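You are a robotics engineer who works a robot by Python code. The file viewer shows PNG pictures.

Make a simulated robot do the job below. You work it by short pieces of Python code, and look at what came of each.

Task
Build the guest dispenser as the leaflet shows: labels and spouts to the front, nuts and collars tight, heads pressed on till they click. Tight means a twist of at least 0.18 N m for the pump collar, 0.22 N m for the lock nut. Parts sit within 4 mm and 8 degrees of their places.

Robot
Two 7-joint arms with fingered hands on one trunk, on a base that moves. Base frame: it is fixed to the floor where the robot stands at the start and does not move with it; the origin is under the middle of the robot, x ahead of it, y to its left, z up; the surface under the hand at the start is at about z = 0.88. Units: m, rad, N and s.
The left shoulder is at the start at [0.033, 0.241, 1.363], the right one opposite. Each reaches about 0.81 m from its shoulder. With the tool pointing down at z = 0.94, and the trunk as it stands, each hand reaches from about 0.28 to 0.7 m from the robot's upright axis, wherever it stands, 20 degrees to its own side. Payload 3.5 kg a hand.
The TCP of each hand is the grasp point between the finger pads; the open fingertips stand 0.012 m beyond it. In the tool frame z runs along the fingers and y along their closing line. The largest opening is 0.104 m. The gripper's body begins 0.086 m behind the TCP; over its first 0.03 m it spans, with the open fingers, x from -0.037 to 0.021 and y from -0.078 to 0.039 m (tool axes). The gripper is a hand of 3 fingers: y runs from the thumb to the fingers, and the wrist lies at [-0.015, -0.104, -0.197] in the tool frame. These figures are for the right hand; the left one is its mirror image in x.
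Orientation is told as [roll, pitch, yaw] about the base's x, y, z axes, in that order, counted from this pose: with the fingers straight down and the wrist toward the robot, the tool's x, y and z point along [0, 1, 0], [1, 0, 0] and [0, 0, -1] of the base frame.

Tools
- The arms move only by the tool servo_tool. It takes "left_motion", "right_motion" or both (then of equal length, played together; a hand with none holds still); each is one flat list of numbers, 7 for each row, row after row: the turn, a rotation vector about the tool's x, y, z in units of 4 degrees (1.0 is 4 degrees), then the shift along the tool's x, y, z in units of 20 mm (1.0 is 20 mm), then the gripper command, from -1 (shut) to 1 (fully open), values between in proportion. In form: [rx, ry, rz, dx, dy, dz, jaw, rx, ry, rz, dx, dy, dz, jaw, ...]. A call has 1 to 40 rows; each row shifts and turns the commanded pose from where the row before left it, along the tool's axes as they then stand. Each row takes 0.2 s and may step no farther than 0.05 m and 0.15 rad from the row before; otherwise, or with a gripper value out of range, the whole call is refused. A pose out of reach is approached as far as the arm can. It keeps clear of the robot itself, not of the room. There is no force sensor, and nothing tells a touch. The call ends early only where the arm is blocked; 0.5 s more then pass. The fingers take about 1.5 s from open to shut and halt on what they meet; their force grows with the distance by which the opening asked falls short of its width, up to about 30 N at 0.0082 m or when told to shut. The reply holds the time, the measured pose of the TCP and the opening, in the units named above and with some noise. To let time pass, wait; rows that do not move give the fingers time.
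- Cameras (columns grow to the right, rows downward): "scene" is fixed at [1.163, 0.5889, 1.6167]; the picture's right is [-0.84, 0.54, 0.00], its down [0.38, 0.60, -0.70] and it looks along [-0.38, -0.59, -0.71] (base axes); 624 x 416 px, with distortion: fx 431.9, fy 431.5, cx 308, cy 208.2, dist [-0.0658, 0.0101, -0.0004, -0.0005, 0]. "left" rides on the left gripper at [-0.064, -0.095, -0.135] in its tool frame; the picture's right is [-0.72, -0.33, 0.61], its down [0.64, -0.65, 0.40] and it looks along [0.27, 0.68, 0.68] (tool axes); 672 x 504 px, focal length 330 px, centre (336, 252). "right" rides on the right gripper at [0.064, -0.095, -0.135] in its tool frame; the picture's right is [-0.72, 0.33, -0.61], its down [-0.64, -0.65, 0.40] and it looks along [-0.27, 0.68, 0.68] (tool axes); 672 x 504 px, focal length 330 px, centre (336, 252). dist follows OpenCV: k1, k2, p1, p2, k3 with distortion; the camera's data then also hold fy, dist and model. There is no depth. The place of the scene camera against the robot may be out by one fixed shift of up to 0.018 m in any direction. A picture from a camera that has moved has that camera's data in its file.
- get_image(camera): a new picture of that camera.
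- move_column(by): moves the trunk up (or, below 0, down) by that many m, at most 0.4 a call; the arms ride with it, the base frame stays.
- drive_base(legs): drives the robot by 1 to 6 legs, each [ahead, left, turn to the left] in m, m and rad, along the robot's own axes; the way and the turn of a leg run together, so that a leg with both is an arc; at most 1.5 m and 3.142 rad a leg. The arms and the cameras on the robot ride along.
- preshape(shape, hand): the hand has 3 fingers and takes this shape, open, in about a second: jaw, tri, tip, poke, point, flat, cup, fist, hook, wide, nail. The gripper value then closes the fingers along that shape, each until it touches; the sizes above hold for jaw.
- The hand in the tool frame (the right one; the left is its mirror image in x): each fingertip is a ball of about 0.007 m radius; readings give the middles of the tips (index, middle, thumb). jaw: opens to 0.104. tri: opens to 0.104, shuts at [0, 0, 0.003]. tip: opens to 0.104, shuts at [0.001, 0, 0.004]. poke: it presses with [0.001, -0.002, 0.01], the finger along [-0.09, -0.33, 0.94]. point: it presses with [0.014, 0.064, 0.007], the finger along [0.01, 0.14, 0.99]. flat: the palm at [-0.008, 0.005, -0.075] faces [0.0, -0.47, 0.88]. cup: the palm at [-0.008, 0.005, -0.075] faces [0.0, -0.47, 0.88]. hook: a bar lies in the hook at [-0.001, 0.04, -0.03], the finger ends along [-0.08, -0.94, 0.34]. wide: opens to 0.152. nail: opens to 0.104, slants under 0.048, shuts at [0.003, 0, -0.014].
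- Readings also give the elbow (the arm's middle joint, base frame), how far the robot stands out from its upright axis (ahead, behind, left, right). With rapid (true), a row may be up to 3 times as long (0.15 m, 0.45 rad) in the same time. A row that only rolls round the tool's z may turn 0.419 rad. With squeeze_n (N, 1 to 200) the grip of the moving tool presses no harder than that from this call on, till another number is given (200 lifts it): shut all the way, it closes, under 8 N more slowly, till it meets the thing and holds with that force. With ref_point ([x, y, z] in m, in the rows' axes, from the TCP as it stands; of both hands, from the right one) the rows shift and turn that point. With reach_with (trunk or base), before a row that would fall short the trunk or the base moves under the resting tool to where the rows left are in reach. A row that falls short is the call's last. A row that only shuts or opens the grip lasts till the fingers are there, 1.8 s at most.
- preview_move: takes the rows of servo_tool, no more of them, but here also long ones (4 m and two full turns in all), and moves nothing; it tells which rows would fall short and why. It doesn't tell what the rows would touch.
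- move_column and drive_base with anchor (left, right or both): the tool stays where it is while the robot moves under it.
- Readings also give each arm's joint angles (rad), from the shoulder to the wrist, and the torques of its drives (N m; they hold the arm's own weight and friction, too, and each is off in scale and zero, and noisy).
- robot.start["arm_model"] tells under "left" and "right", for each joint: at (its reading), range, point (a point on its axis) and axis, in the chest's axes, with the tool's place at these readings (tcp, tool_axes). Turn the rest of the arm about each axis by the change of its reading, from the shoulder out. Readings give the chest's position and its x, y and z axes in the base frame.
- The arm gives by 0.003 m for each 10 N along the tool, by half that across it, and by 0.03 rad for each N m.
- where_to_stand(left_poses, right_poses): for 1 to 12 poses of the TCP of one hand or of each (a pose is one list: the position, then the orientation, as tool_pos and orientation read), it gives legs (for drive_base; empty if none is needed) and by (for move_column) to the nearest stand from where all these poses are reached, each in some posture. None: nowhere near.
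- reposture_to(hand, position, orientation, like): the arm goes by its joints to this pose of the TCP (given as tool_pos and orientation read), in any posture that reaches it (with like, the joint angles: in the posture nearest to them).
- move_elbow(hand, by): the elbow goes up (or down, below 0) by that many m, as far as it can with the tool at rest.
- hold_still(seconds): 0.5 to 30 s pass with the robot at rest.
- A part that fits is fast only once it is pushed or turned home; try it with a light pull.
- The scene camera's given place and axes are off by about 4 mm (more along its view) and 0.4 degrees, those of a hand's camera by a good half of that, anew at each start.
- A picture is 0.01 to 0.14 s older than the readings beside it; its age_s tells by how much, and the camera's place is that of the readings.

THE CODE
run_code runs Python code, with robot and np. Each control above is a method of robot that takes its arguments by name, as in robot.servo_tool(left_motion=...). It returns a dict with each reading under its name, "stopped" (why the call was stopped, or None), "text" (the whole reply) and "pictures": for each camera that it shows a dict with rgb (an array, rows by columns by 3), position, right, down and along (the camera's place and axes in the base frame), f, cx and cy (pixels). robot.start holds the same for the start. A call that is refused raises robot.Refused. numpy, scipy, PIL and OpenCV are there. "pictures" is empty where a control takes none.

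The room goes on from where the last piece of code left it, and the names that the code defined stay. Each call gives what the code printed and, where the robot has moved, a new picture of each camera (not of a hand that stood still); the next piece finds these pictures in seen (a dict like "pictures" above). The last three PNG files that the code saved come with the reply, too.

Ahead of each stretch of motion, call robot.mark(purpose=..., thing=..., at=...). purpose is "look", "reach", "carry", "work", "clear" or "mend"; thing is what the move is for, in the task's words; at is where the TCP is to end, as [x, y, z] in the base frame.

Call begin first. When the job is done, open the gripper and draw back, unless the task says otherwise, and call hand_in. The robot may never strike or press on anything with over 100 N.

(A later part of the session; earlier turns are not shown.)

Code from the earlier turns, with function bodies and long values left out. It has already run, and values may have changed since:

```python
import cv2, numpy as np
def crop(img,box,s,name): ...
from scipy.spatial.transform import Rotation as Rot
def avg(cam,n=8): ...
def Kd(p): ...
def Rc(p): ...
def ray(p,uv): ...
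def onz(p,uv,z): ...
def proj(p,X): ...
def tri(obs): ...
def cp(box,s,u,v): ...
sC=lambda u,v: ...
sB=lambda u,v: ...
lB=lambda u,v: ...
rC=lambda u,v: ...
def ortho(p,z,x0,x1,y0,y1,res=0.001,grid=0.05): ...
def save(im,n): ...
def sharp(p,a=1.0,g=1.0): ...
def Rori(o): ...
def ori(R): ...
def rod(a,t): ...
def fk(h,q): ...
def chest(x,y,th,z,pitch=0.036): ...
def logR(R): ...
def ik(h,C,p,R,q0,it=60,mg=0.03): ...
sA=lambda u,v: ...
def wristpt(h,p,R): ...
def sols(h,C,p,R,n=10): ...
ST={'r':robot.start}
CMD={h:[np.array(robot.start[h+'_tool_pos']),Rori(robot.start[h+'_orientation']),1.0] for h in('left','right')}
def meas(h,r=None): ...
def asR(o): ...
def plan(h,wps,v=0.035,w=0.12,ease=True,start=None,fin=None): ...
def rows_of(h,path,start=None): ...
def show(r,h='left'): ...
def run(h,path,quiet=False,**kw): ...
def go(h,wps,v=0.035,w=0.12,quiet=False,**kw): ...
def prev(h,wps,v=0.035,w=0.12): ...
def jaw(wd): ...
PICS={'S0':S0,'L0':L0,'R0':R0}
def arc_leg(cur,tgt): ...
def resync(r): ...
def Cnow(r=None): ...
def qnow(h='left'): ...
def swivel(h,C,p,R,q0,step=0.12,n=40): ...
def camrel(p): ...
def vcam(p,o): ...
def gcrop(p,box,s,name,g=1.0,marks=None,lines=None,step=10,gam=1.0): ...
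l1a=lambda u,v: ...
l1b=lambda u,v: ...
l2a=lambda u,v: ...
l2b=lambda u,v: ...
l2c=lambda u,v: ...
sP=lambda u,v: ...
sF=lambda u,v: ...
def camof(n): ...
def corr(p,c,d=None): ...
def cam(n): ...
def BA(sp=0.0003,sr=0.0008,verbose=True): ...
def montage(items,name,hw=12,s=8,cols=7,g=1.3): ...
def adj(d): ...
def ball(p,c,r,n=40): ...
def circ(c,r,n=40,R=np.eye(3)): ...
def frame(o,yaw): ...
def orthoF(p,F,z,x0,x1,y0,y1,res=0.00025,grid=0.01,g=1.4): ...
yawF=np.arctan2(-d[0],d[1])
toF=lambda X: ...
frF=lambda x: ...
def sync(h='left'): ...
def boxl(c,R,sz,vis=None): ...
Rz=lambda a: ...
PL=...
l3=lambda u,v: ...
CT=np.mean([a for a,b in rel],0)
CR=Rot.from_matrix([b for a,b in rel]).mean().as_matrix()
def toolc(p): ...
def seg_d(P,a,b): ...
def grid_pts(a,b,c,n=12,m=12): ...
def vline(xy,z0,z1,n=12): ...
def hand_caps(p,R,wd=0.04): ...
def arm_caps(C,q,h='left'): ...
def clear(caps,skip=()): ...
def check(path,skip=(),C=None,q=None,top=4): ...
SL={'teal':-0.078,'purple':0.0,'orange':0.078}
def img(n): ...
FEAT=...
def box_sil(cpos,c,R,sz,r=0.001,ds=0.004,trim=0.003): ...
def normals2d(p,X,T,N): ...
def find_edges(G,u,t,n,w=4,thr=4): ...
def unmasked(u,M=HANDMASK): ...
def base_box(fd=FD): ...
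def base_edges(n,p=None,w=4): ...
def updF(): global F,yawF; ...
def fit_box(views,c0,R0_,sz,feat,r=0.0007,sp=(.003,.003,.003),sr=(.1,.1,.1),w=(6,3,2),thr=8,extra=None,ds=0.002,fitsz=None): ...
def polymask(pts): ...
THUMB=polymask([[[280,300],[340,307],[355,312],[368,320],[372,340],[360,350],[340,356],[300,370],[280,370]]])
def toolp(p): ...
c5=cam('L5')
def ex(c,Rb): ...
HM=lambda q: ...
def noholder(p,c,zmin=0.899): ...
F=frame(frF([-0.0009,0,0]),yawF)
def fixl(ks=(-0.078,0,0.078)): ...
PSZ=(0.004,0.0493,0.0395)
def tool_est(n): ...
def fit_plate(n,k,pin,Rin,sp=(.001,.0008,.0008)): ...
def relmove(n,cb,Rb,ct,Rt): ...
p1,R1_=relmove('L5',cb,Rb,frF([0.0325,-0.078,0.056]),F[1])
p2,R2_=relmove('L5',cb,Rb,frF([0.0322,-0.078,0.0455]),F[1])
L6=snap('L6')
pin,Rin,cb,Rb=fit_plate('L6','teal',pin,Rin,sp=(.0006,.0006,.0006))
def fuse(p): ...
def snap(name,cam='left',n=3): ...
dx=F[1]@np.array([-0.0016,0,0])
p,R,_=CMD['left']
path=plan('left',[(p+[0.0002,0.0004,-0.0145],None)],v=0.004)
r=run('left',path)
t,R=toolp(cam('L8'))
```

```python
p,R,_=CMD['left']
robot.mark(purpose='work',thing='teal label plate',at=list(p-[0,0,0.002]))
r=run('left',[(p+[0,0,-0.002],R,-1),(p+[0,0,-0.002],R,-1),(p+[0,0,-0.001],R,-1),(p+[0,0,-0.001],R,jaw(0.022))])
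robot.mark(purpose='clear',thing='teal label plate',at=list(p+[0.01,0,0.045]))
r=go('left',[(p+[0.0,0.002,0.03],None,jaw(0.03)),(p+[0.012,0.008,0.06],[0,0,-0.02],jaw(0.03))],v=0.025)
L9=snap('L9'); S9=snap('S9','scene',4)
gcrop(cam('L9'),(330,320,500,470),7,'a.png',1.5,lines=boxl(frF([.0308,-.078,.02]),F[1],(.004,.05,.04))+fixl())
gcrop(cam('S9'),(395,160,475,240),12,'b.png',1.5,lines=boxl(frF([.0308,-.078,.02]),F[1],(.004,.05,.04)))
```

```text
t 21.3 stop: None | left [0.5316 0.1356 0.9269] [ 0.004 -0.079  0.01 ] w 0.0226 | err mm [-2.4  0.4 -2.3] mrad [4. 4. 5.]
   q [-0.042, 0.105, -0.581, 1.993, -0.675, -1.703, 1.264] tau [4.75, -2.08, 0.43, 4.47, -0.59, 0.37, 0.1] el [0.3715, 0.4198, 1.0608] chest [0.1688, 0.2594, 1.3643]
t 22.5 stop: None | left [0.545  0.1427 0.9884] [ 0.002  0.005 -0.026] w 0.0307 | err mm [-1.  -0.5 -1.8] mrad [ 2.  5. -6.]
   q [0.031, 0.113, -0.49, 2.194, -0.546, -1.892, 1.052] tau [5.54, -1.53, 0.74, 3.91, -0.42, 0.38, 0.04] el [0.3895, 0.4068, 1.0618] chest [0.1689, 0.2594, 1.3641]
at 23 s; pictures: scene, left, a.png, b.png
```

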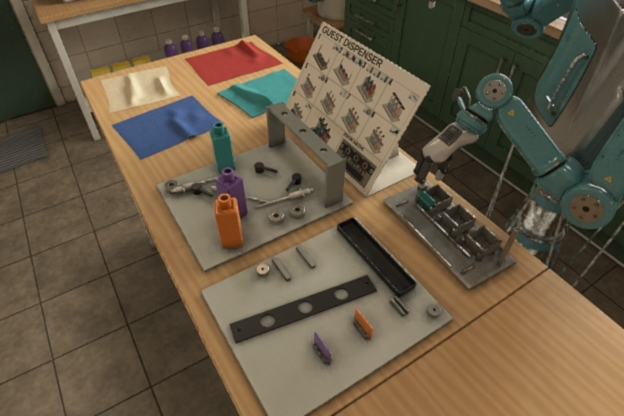

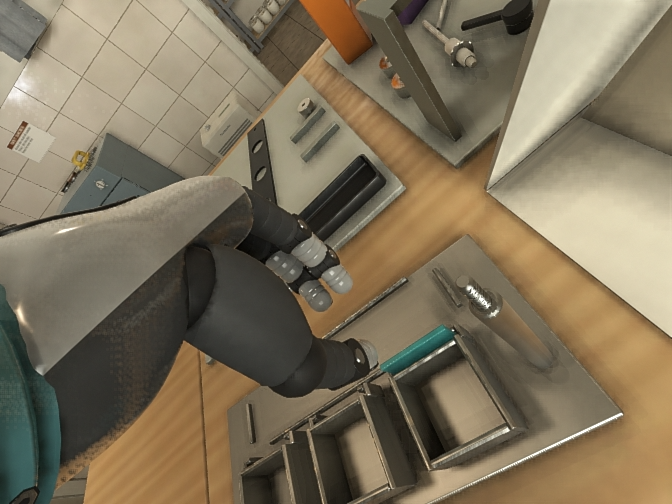

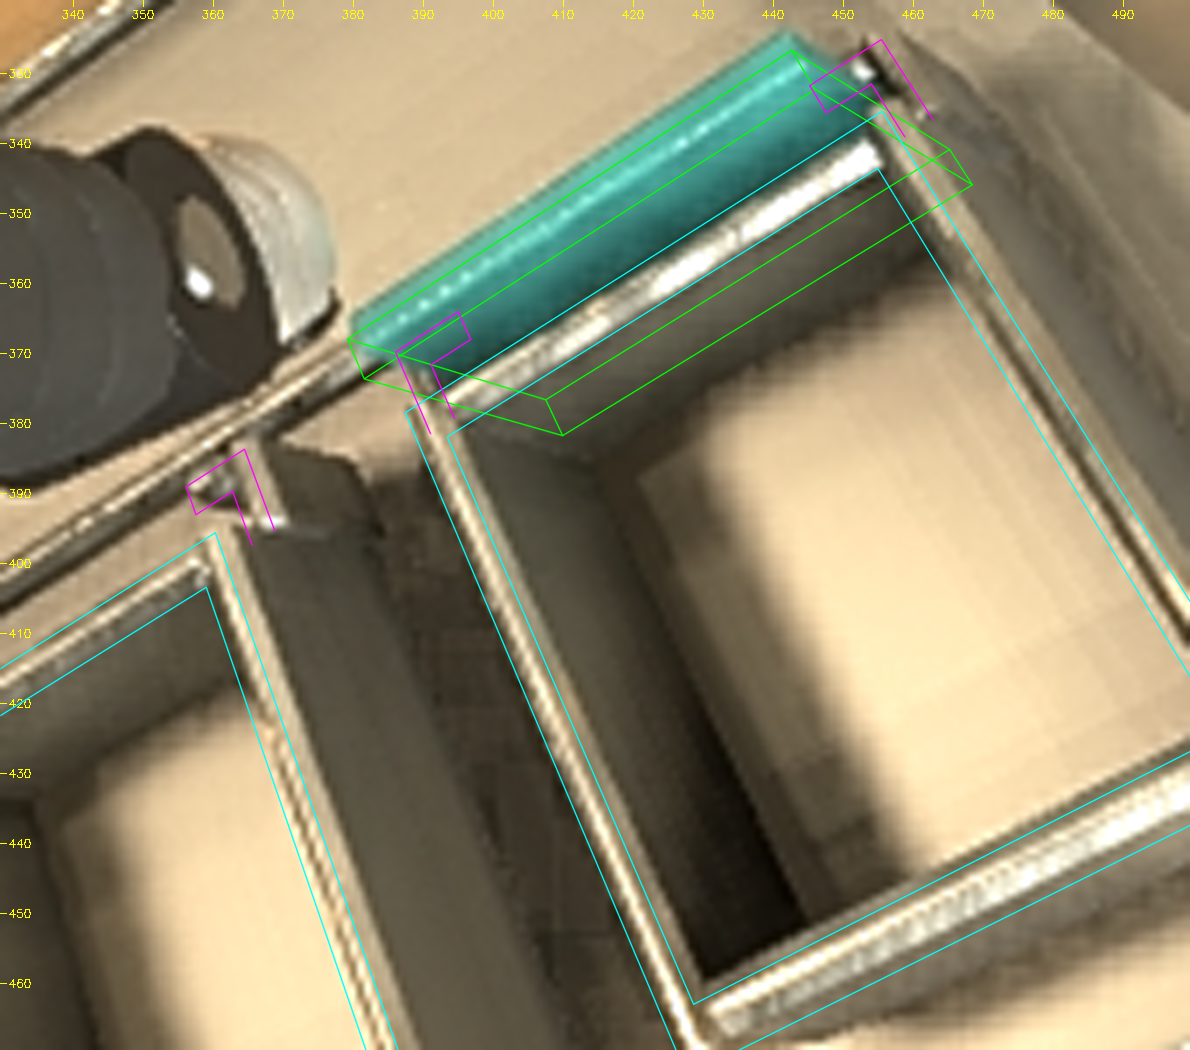

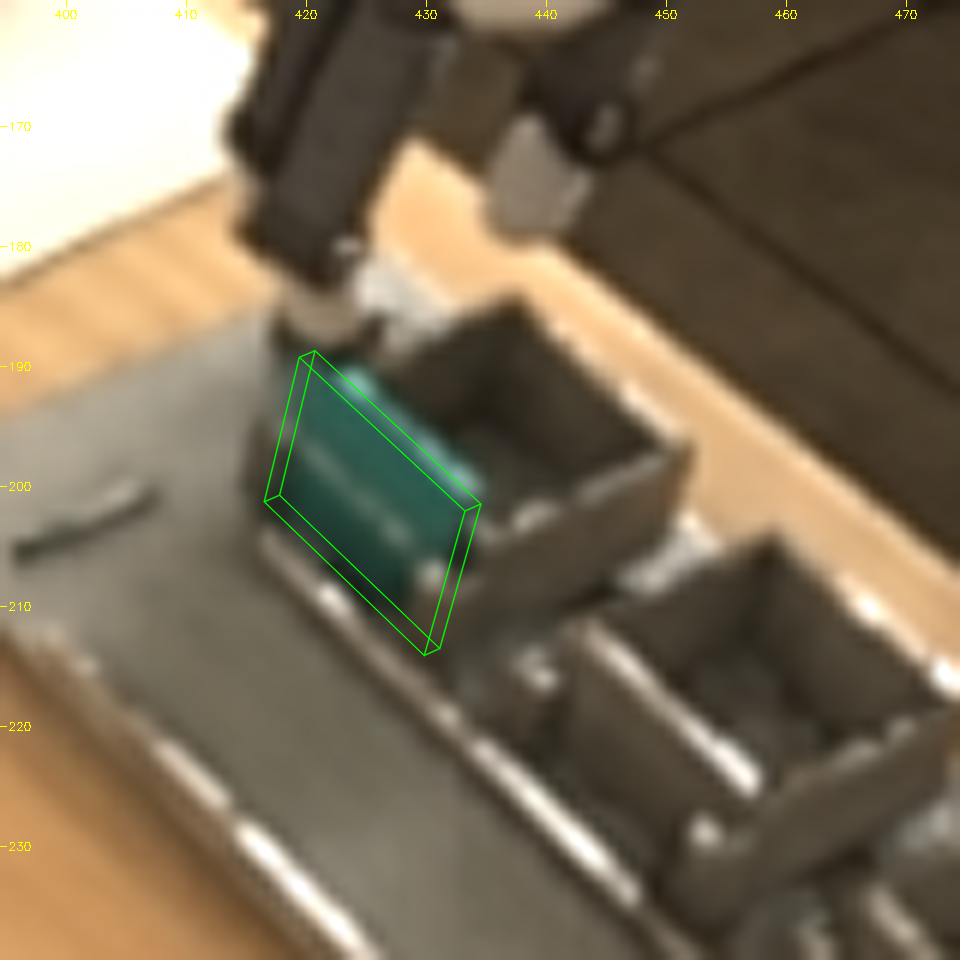

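```python
def above(p,k,zmin,xp=0.0308):
    def m(q):
        v=ray(p,q)@F[1]; o=toF(p['position']); t=(xp-o[0])/v[:,0]; return (o[2]+t*v[:,2])>zmin
    return m
S9=snap('S9','scene',16)
c9=cam('L9');s9=cam('S9')
c,Rb,qs=fit_box([('L9',c9,above(c9,'teal',0.038)),('S9',s9,lambda q:above(s9,'teal',0.028)(q)&(q[:,0]>424))],frF([.0308,-.078,.022]),F[1],PSZ,'teal',w=(3,2,2),sp=(.001,.001,.003),sr=(.01,.03,.02),thr=4)
print(toF(c),toF(c+Rb[:,2]*0.01975))
gcrop(s9,(410,180,450,220),22,'b.png',1.7,lines=boxl(c,Rb,PSZ)+fixl(),marks=qs[1])
gcrop(c9,(370,315,470,390),11,'a.png',1.3,lines=boxl(c,Rb,PSZ)+fixl(),marks=qs[0])
```

```text
fit n [29, 25] mad 0.04 dx mm [-0.4 -1.9  3. ] drot deg [-0.1  0.6  0. ] sd [0.5 0.3 0.3] [0.5 1.5 0.3] size [ 4.  49.3 39.5]
[ 0.0304 -0.0799  0.025 ] [ 0.0306 -0.0799  0.0447]
at 23 s; pictures: b.png, a.png
```

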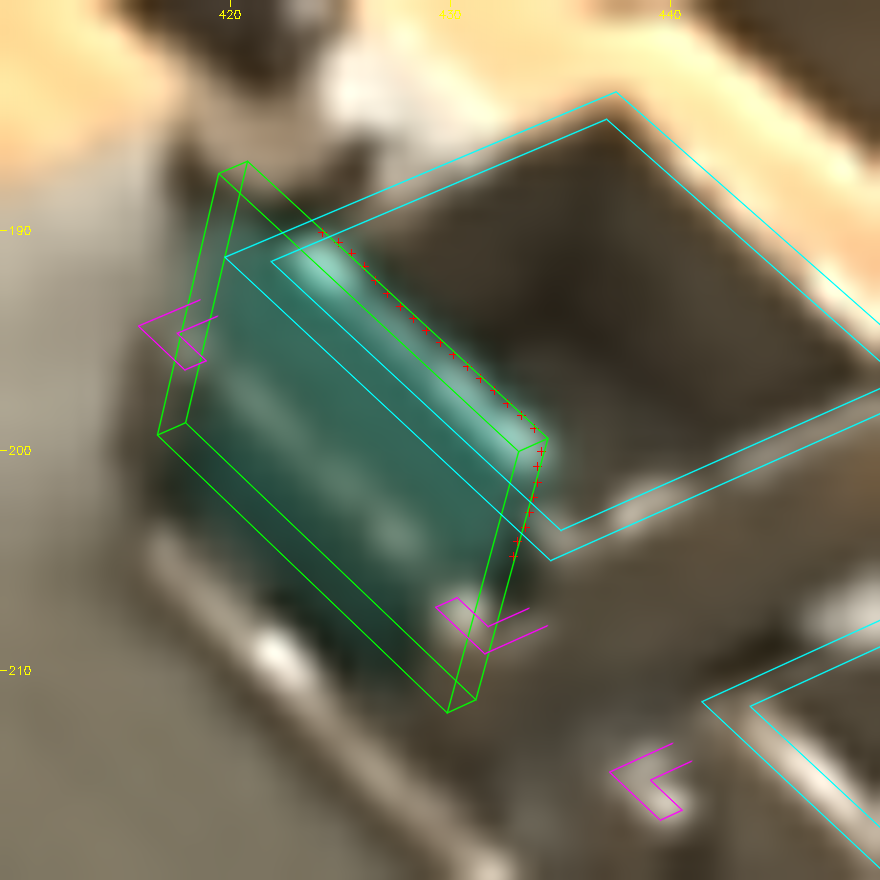

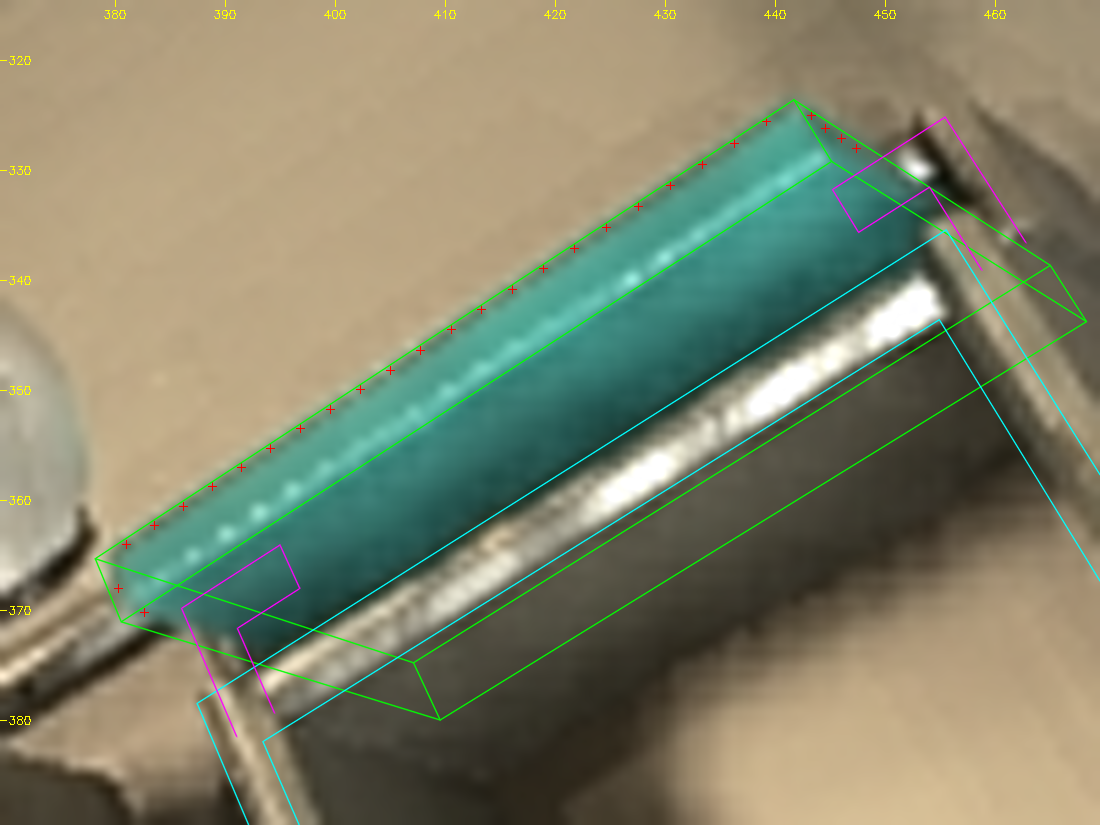

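```python
BIAS=np.array([-0.0011,-0.0002,-0.0016])   # measured minus commanded
def goto_plate(k,c):
    o=[0,-0.06,0.04]; g=c+np.array([0.0002,-0.0008,0.0197])-BIAS
    wp=[([0.70,0.25,1.0],[0,-0.03,0.0],jaw(0.03)),(g+[-0.02,-0.005,0.05],o,jaw(0.028)),(g+[0,0,0.022],o,jaw(0.026))]
    path=plan('left',wp,v=0.045); check(path); print(robot.preview_move(left_motion=rows_of('left',path))['text'])
    robot.mark(purpose='reach',thing=k+' label plate',at=list(g)); run('left',path); return g
PL['purple']=np.array([0.9486,0.3093,0.9088]);PL['orange']=np.array([0.8585,0.3109,0.9088])
g=goto_plate('purple',PL['purple'])
L10=snap('L10'); c_=cam('L10'); print(toolp(c_)[0]-CMD['left'][0])
gcrop(c_,(290,250,450,400),7,'a.png',1.3,lines=boxl(PL['purple'],Rz(-0.015),PSZ))
```

```text
clearance [((0.046, 4), ('fore', 'postL')), ((0.05, 1), ('cam', 'leaflet')), ((0.06, 1), ('th', 'postR')), ((0.075, 1), ('body', 'postR'))] q end [ 0.49  0.61  0.08  1.04  0.12 -1.01  0.61]
every row is in reach
left fingertips at the last pose, as now bent (base frame): [[0.971, 0.303, 0.947], [0.97, 0.32, 0.947], [0.926, 0.307, 0.945]]
t 25.5 stop: None | left [0.9495 0.3093 0.9493] [ 0.004 -0.053  0.037] w 0.0261 | err mm [-0.4  0.6 -2.8] mrad [ 4.  7. -3.]
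   q [0.499, 0.606, 0.087, 1.026, 0.117, -1.004, 0.59] tau [9.9, 7.46, 2.29, 4.55, -0.31, 0.79, 0.14] el [0.5774, 0.4295, 1.1568] chest [0.1678, 0.2595, 1.3645]
[-0.0004  0.0008 -0.0027]
at 25 s; pictures: scene, left, a.png
```

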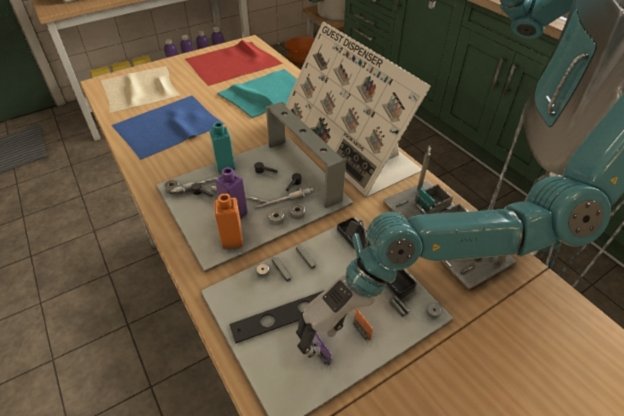

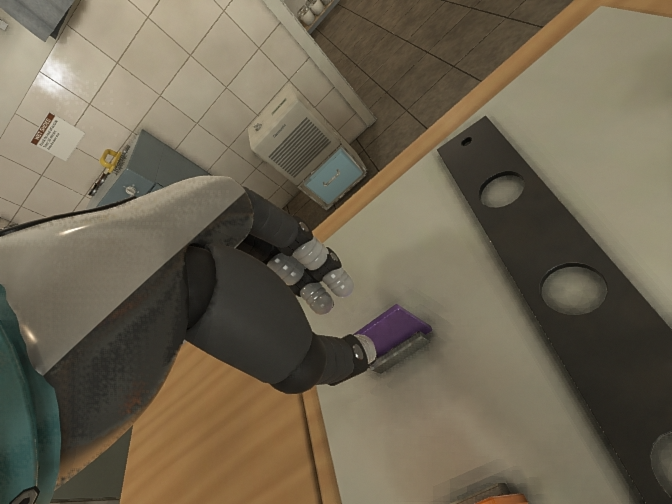

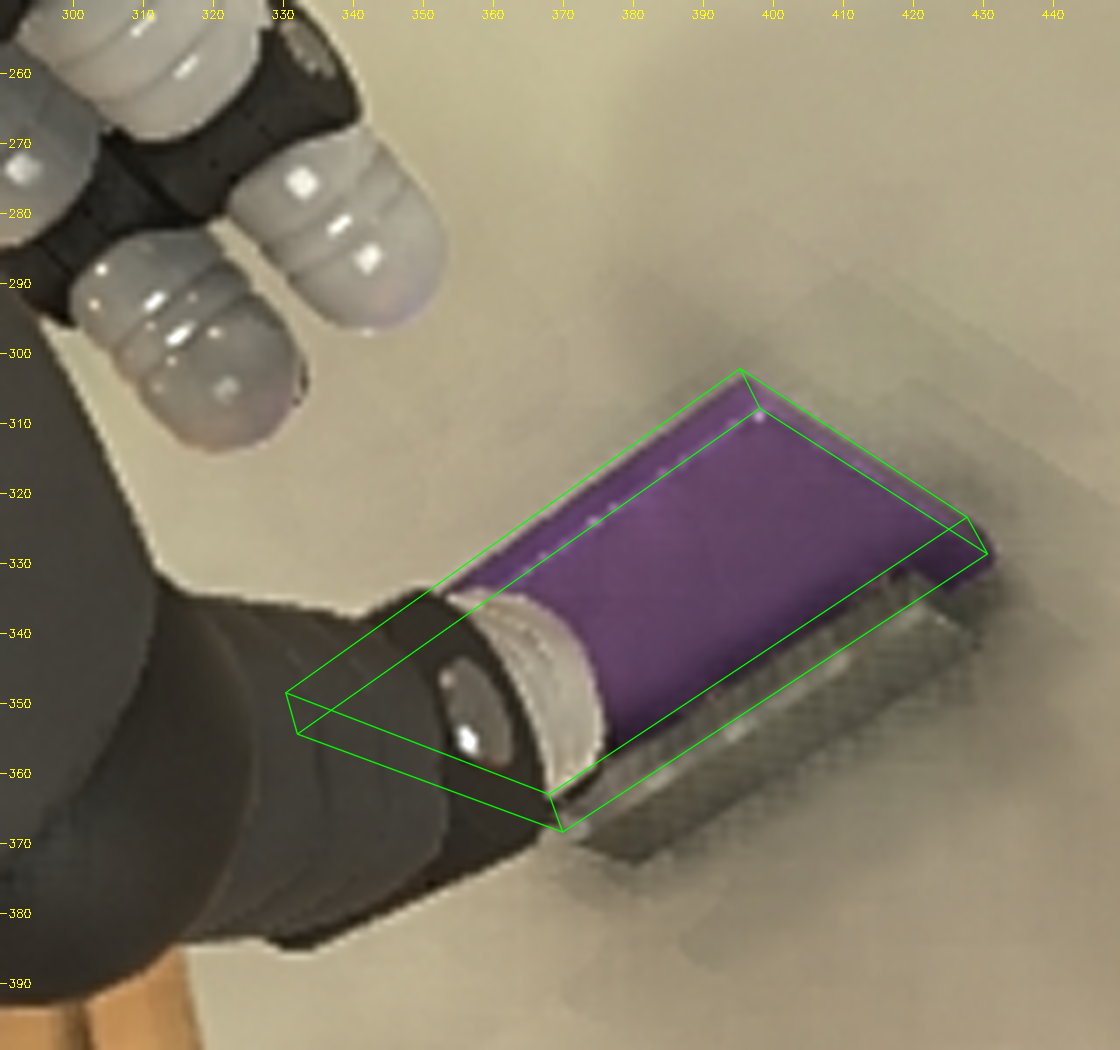

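```python
PSZ=(0.004,0.0493,0.0412)
def pinch_plate(k,tgt):
    b=toolp(cam(list(PICS)[-1]))[0]-CMD['left'][0]
    path=plan('left',[(tgt-b,None,jaw(0.018))],v=0.012); path.append((path[-1][0],path[-1][1],-1.0))
    r=run('left',path,squeeze_n=15); print(r['left_fingertips']); return r
def carry_plate(k):
    s=frF([0.034,SL[k],0]); p0=CMD['left'][0]; o=[0,-0.06,0.0]
    path=plan('left',[(p0+[0,0,0.028],None)],v=0.012,ease=False)
    path+=plan('left',[([p0[0]-0.06,p0[1]-0.01,0.995],o),([s[0]+0.045,s[1]+0.005,0.99],o),([s[0]+0.002,s[1],0.972],o)],v=0.045,start=path[-1])
    check(path); tx=robot.preview_move(left_motion=rows_of('left',path))['text']; print(tx)
    if 'short' in tx: return
    robot.mark(purpose='carry',thing=k+' label plate',at=[s[0],s[1],0.93]); r=run('left',path); print(r['left_fingertips'])
r=pinch_plate('purple',np.array([0.9495,0.3088,0.9282]))
L11=snap('L11'); t,R=toolp(cam('L11')); pin=R.T@(PL['purple']+[0,0,-0.0012]-t); Rin=R.T@Rz(-0.015); print(t,pin)
gcrop(cam('L11'),(300,270,460,400),6,'b.png',1.3,lines=boxl(t+R@pin,R@Rin,PSZ))
if 0.0005<r['left_grip_width']<0.006:
    carry_plate('purple')
    L12=snap('L12'); pin,Rin,cb,Rb=fit_plate('L12','purple',pin,Rin)
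    gcrop(cam('L12'),(290,240,500,440),6,'a.png',1.5,lines=boxl(cb,Rb,PSZ)+fixl())
```

```text
t 27.7 stop: None | left [0.9495 0.3075 0.928 ] [ 0.006 -0.054  0.034] w 0.0022 | err mm [-0.4 -0.5 -2.9] mrad [ 6.  6. -6.]
   q [0.515, 0.585, 0.075, 0.942, 0.094, -0.929, 0.6] tau [10.38, 7.48, 2.3, 4.46, -0.21, 0.78, 0.09] el [0.5779, 0.4237, 1.1545] chest [0.1679, 0.2594, 1.3645]
[[-0.0052, 0.0063, 0.0032], [0.0103, 0.0068, 0.004], [0.0, -0.0072, 0.0013]]
[0.9496 0.3078 0.9285] [ 0.0014 -0.0021  0.0208]
  clearance [((0.043, 10), ('fore', 'postL')), ((0.087, 7), ('upper', 'postL')), ((0.093, 13), ('cam', 'postR')), ((0.104, 14), ('palm', 'postL'))] q end [-0.24  0.21 -0.41  2.34 -0.61 -1.74  1.09]
every row is in reach
left fingertips at the last pose, as now bent (base frame): [[0.549, 0.209, 0.968], [0.55, 0.225, 0.967], [0.535, 0.214, 0.968]]
t 31.0 stop: None | left [0.5416 0.2132 0.9717] [ 0.001 -0.053  0.002] w 0.0018 | err mm [-2.  -1.1 -0.3] mrad [1. 7. 2.]
   q [-0.227, 0.216, -0.429, 2.342, -0.6, -1.759, 1.103] tau [1.77, 0.33, 0.84, 4.14, -0.43, 0.54, 0.14] el [0.3607, 0.4831, 1.0719] chest [0.1695, 0.2592, 1.3644]
[[-0.0038, 0.0061, 0.0042], [0.0115, 0.0061, 0.0034], [-0.0003, -0.0079, 0.0021]]
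fit n [55] mad 0.03 dx mm [0.7 0.5 1.2] drot deg [-0.4  1.9  4.9] sd [0.7 0.5 1. ] [0.5 0.8 0.4] size [ 4.  49.4 41.2]
 plate in F [0.0339 0.0009 0.0642] [-0.6  1.9  6.2] bottom [0.0333 0.0007 0.0442] in tool [ 0.002  -0.0013  0.0197]
at 31 s; pictures: scene, left, b.png, a.png
```

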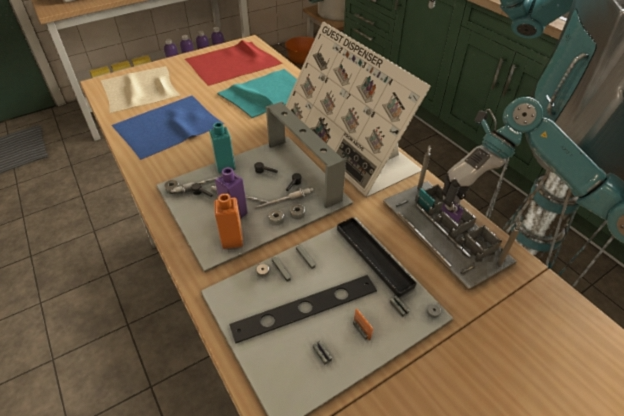

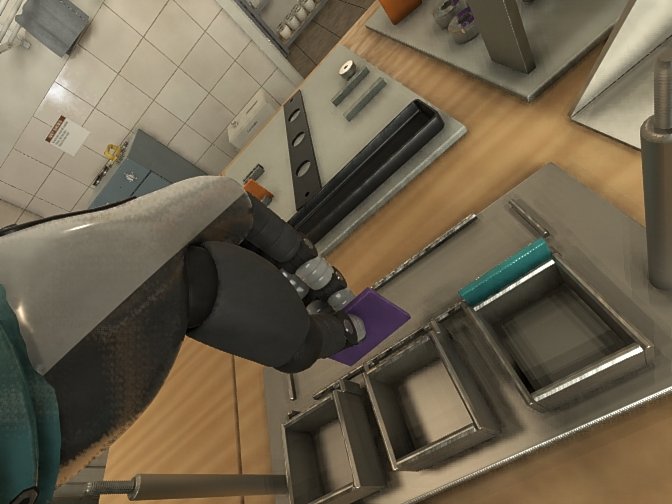

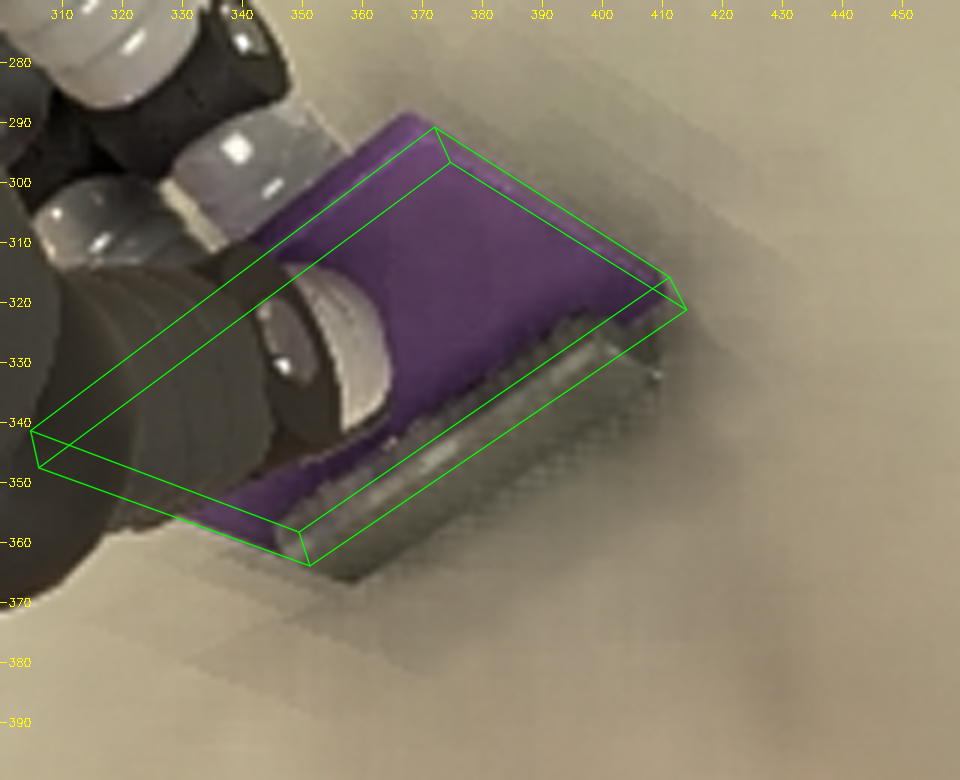

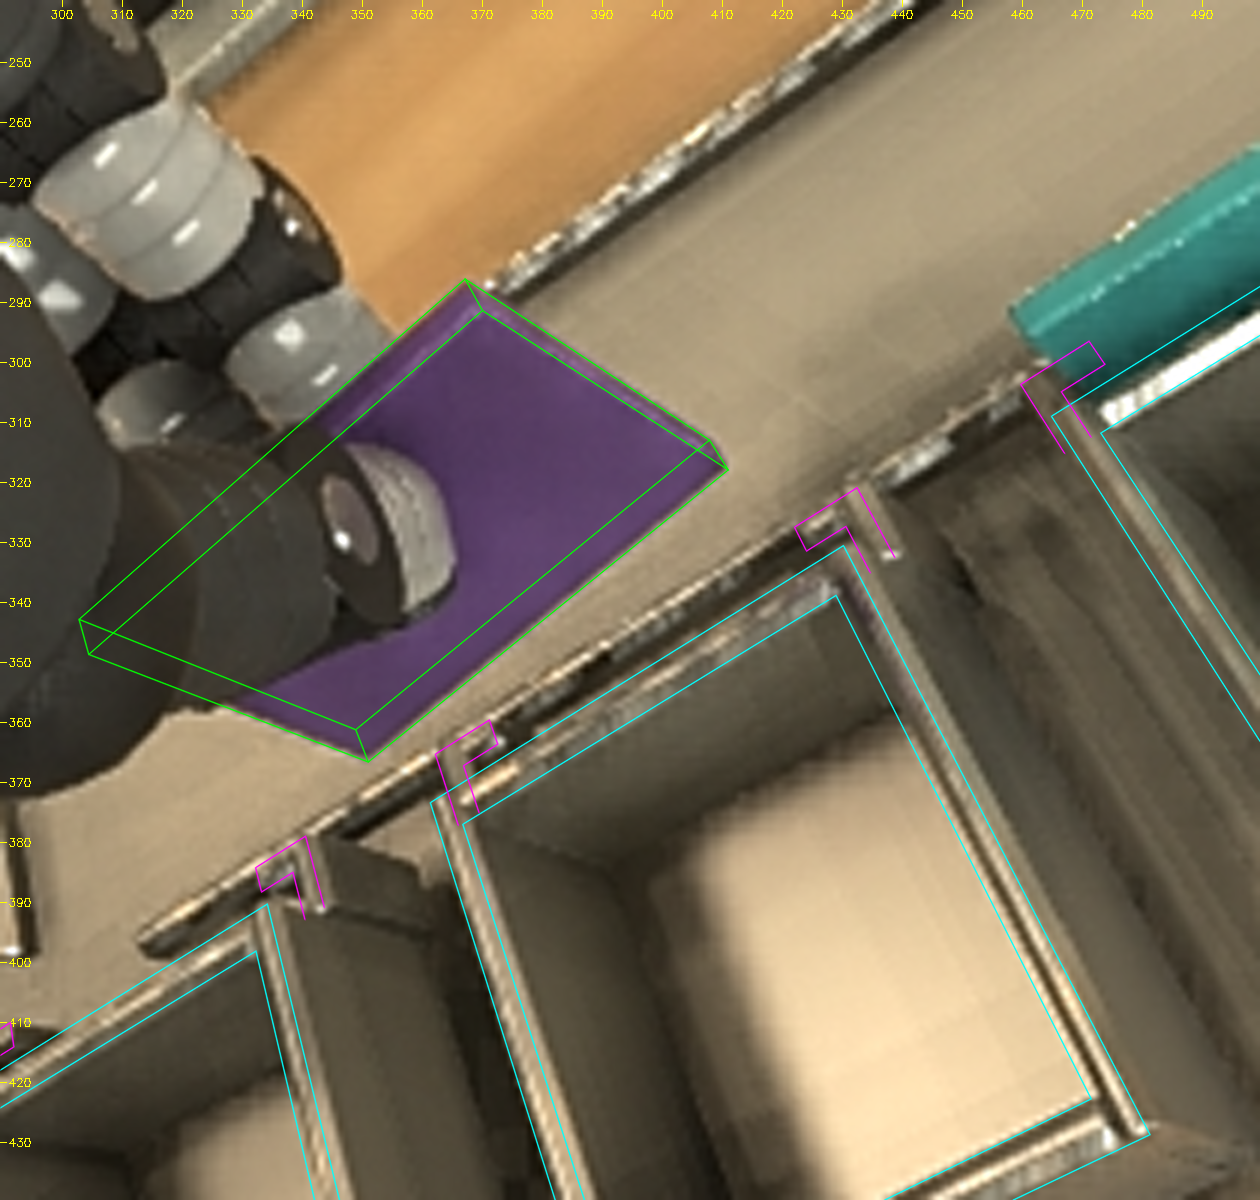

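```python
HP=0.0206
def lower_plate(k,n,cb,Rb):
    p1,R1_=relmove(n,cb,Rb,frF([0.0323,SL[k],0.036+HP]),F[1]); p2,R2_=relmove(n,cb,Rb,frF([0.0316,SL[k],0.0262+HP]),F[1])
    path=plan('left',[(p1,R1_)],v=0.006,w=0.06,ease=False); path+=plan('left',[(p2,R2_)],v=0.005,start=path[-1],ease=False)
    check(path); return run('left',path)
def plate_now(n):
    t,R=toolp(cam(n)); c=t+R@pin; Rb=R@Rin; print(' plate bottom in F',toF(c-HP*Rb[:,2]),np.round(np.degrees(logR(F[1].T@Rb)),1)); return c,Rb
r=lower_plate('purple','L12',cb,Rb); print(r['left_fingertips'])
L13=snap('L13'); cb,Rb=plate_now('L13')
gcrop(cam('L13'),(300,270,460,400),8,'a.png',1.5,lines=boxl(cb,Rb,PSZ)+fixl())
# teal plate's height from two close views
c,Rb_,qs=fit_box([(n,cam(n),above(cam(n),'teal',0.038)) for n in('L9','L12','L13')],frF([.0308,-.078,.0215]),F[1],PSZ,'teal',w=(3,2,2),sp=(.002,.002,.003),sr=(.01,.03,.02))
print('teal top',toF(c+Rb_[:,2]*HP))
```

```text
clearance [((0.086, 4), ('fore', 'postL')), ((0.093, 4), ('cam', 'postR')), ((0.097, 4), ('palm', 'postL')), ((0.098, 4), ('body', 'postL'))] q end [-0.28  0.28 -0.46  2.32 -0.6  -1.63  1.12]
t 32.2 stop: None | left [0.5381 0.2118 0.9525] [ 0.012 -0.09  -0.108] w 0.0018 | err mm [-2.4 -1.4 -2.2] mrad [3. 3. 1.]
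   q [-0.278, 0.274, -0.461, 2.309, -0.602, -1.632, 1.119] tau [1.3, 0.28, 0.79, 4.53, -0.58, 0.55, 0.14] el [0.3605, 0.5041, 1.0766] chest [0.1694, 0.2593, 1.3644]
[[-0.0038, 0.0061, 0.0042], [0.0113, 0.0058, 0.0044], [-0.0003, -0.0079, 0.0021]]
 plate bottom in F [ 0.0319 -0.0001  0.0247] [-0.  -0.2  0.1]
fit n [28, 25, 25] mad 0.04 dx mm [ 1.5 -0.8 -2.2] drot deg [0.1 1.1 0.3] sd [0.7 0.2 0.3] [0.5 2.  0.3] size [ 4.  49.3 41.2]
teal top [ 0.0327 -0.0789  0.0399]
at 32 s; pictures: scene, left, a.png
```

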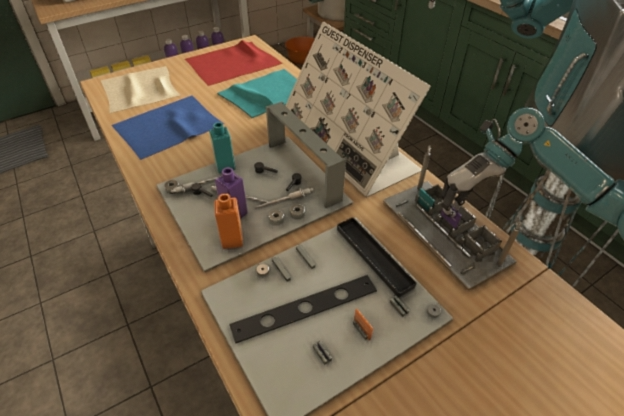

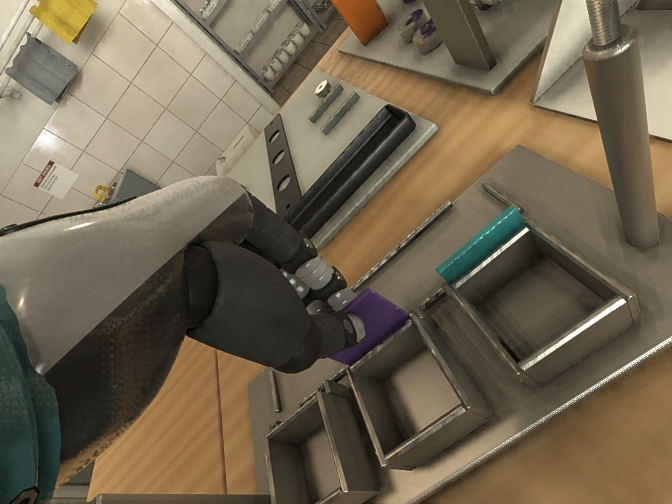

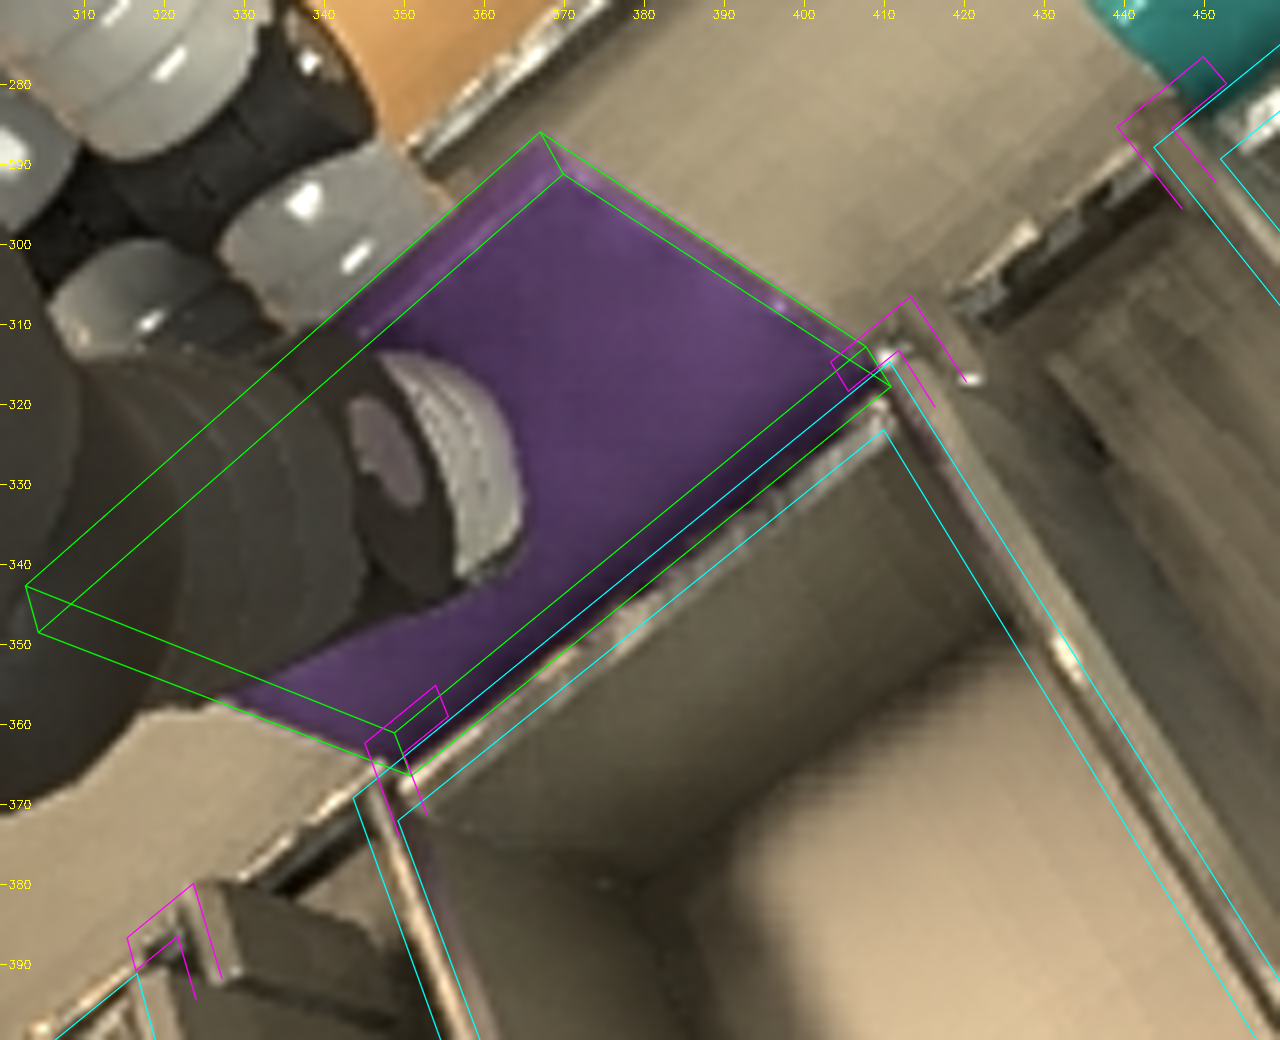

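```python
def corner_shift(n0,n1,k,box=(355,278,392,308)):
    x0,y0,x1,y1=box; out=[]
    for n in(n0,n1):
        G=FEAT[k](img(n))[y0:y1,x0:x1]; lo,hi=np.percentile(G,15),np.percentile(G,85); out.append(np.clip((G-lo)/(hi-lo),0.3,0.7).astype(np.float32))
    Wm=np.eye(2,3,dtype=np.float32)
    try: cv2.findTransformECC(out[0],out[1],Wm,cv2.MOTION_TRANSLATION); return Wm[:,2]
    except Exception: return np.array([9.,9])
def insert_plate(k,n0,dxy,zb,names):
    p,R,_=CMD['left']; d=F[1]@np.array([dxy[0],dxy[1],0])
    path=plan('left',[(p+d,None)],ease=False); path+=plan('left',[(p+d+[0,0,-0.009],None)],v=0.003,start=path[-1],ease=False)
    r=run('left',path); snap(names[0]); sh=corner_shift(n0,names[0],k); print('shift px',sh,r['left_fingertips']); plate_now(names[0])
    if np.abs(sh).max()>1.3: return False
    p,R,_=CMD['left']; r=run('left',plan('left',[(p+[0,0,-(zb-0.009)-0.0015],None)],v=0.004)); snap(names[1]); print(r['left_fingertips']); plate_now(names[1])
    return True
ok=insert_plate('purple','L13',(-0.0015,-0.0005),0.0252,('L14','L15'))
n='L15' if ok else 'L14'; cb,Rb=plate_now(n)
gcrop(cam(n),(300,250,470,400),7,'a.png',1.5,lines=boxl(cb,Rb,PSZ)+fixl())
```

```text
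t 33.3 stop: None | left [0.5375 0.2125 0.9447] [ 0.01  -0.09  -0.108] w 0.0018 | err mm [-1.4 -0.3 -1. ] mrad [1. 3. 1.]
   q [-0.288, 0.272, -0.464, 2.285, -0.609, -1.606, 1.14] tau [1.49, 0.25, 0.64, 4.42, -0.5, 0.51, 0.11] el [0.3598, 0.5077, 1.0783] chest [0.1694, 0.2593, 1.3644]
shift px [0.0038 0.0818] [[-0.0038, 0.0061, 0.0042], [0.0113, 0.0058, 0.0044], [-0.0003, -0.0079, 0.0021]]
 plate bottom in F [0.0302 0.0004 0.0164] [-0.1 -0.2  0.1]
t 34.7 stop: None | left [0.5388 0.213  0.9282] [ 0.01  -0.092 -0.108] w 0.0019 | err mm [-0.1  0.2  0.2] mrad [0. 1. 1.]
   q [-0.3, 0.274, -0.463, 2.231, -0.614, -1.55, 1.176] tau [0.79, -0.15, 0.56, 2.95, -0.14, 0.24, 0.1] el [0.3567, 0.5092, 1.0794] chest [0.169, 0.2593, 1.3645]
[[-0.0038, 0.0061, 0.0042], [0.0113, 0.0058, 0.0044], [0.0001, -0.0069, 0.0014]]
 plate bottom in F [ 0.0315  0.0009 -0.0003] [-0.1 -0.3  0.1]
 plate bottom in F [ 0.0315  0.0009 -0.0003] [-0.1 -0.3  0.1]
at 35 s; pictures: scene, left, a.png
```

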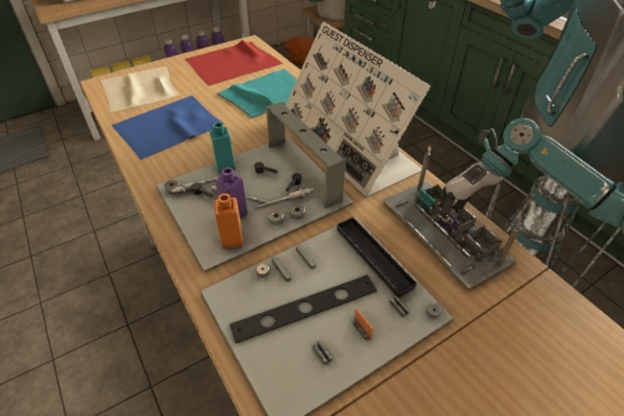

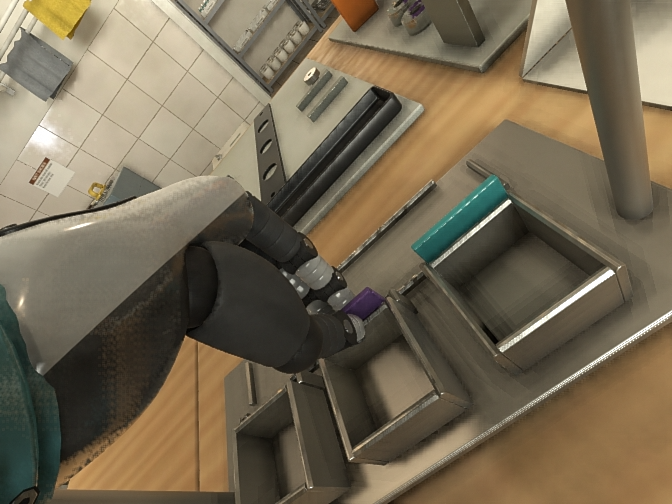

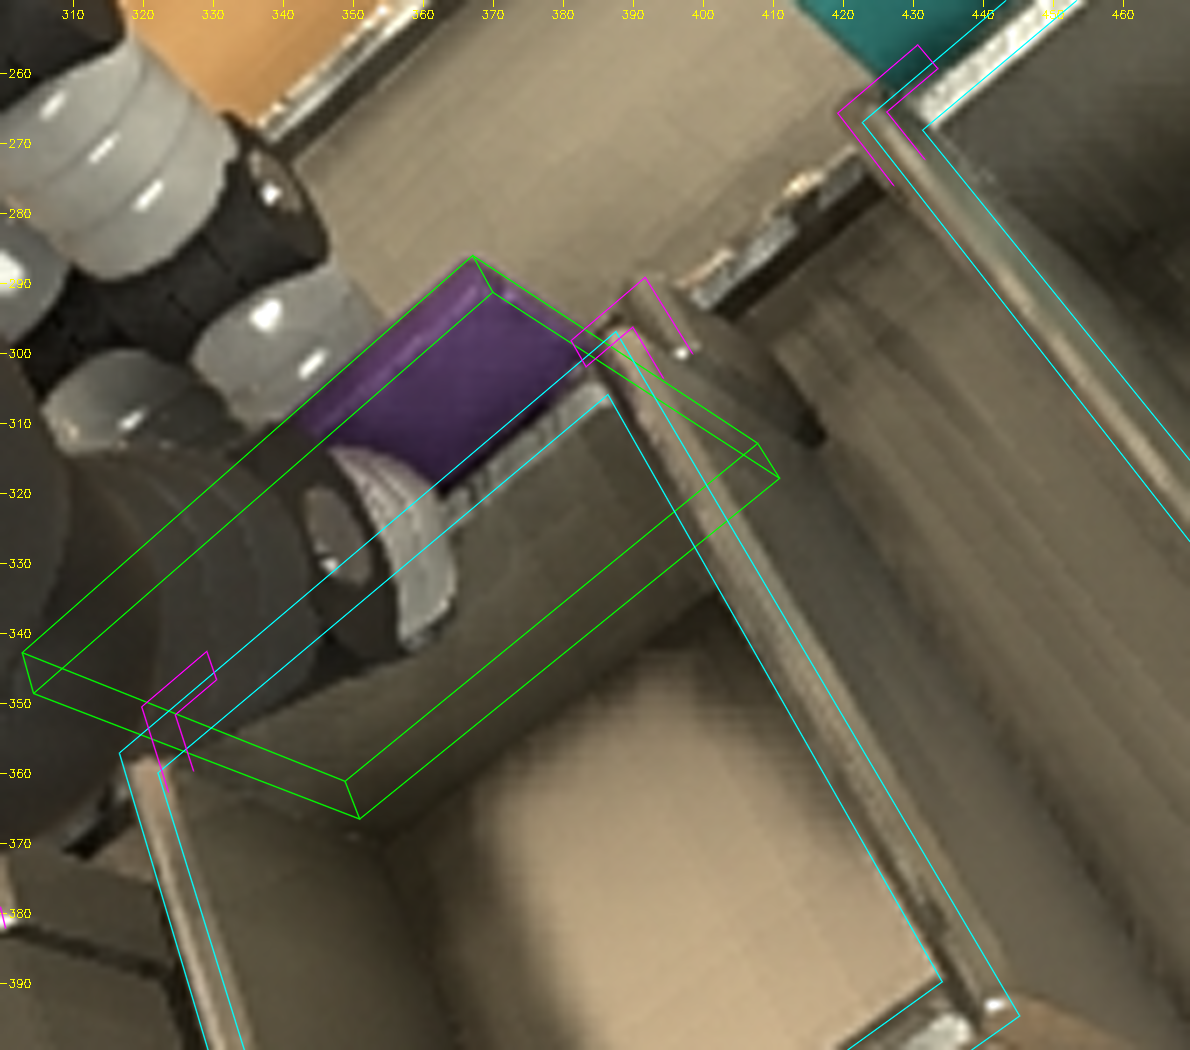

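```python
def column(by,**kw):
    r=robot.move_column(by=by,**kw); ST['r']=r
    if not kw:
        for h in('left','right'): CMD[h][0]=CMD[h][0]+[0,0,by]
    show(r); print('   chest axes',r['chest axes'],'right',r['right_tool_pos']); return r
p,R,_=CMD['left']
robot.mark(purpose='clear',thing='purple label plate',at=list(p+[0,0,0.07]))
r=run('left',[(p,R,jaw(0.026))])
r=column(0.07)
L16=snap('L16'); print(toolp(cam('L16'))[0]-CMD['left'][0])
gcrop(cam('L16'),(330,280,580,470),5,'a.png',1.5,lines=boxl(frF([.0308,0,HP]),F[1],PSZ)+boxl(frF([.0308,-.078,HP]),F[1],PSZ)+fixl())
```

```text
t 36.1 stop: None | left [0.5374 0.2123 0.9262] [ 0.01  -0.09  -0.108] w 0.0271 | err mm [-1.5 -0.5 -1.8] mrad [1. 3. 1.]
   q [-0.3, 0.274, -0.463, 2.225, -0.614, -1.546, 1.178] tau [1.73, 0.62, 0.72, 4.67, -0.59, 0.41, 0.09] el [0.3568, 0.5095, 1.0781] chest [0.1694, 0.2593, 1.3644]
t 37.6 stop: None | left [0.5377 0.2128 0.9952] [ 0.012 -0.09  -0.108] w 0.0272 | err mm [-1.2  0.  -2.8] mrad [3. 3. 1.]
   q [-0.29, 0.284, -0.473, 2.21, -0.595, -1.559, 1.187] tau [1.94, 0.89, 0.92, 4.9, -0.56, 0.31, 0.04] el [0.3642, 0.5097, 1.1448] chest [0.1641, 0.2647, 1.4329]
   chest axes [[0.6842, -0.7291, -0.0163], [0.7292, 0.6843, 0.0], [0.0111, -0.0119, 0.9999]] right [0.213, -0.3123, 1.2685]
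[-0.0013  0.0008 -0.0021]
at 38 s; pictures: scene, right, left, a.png
```

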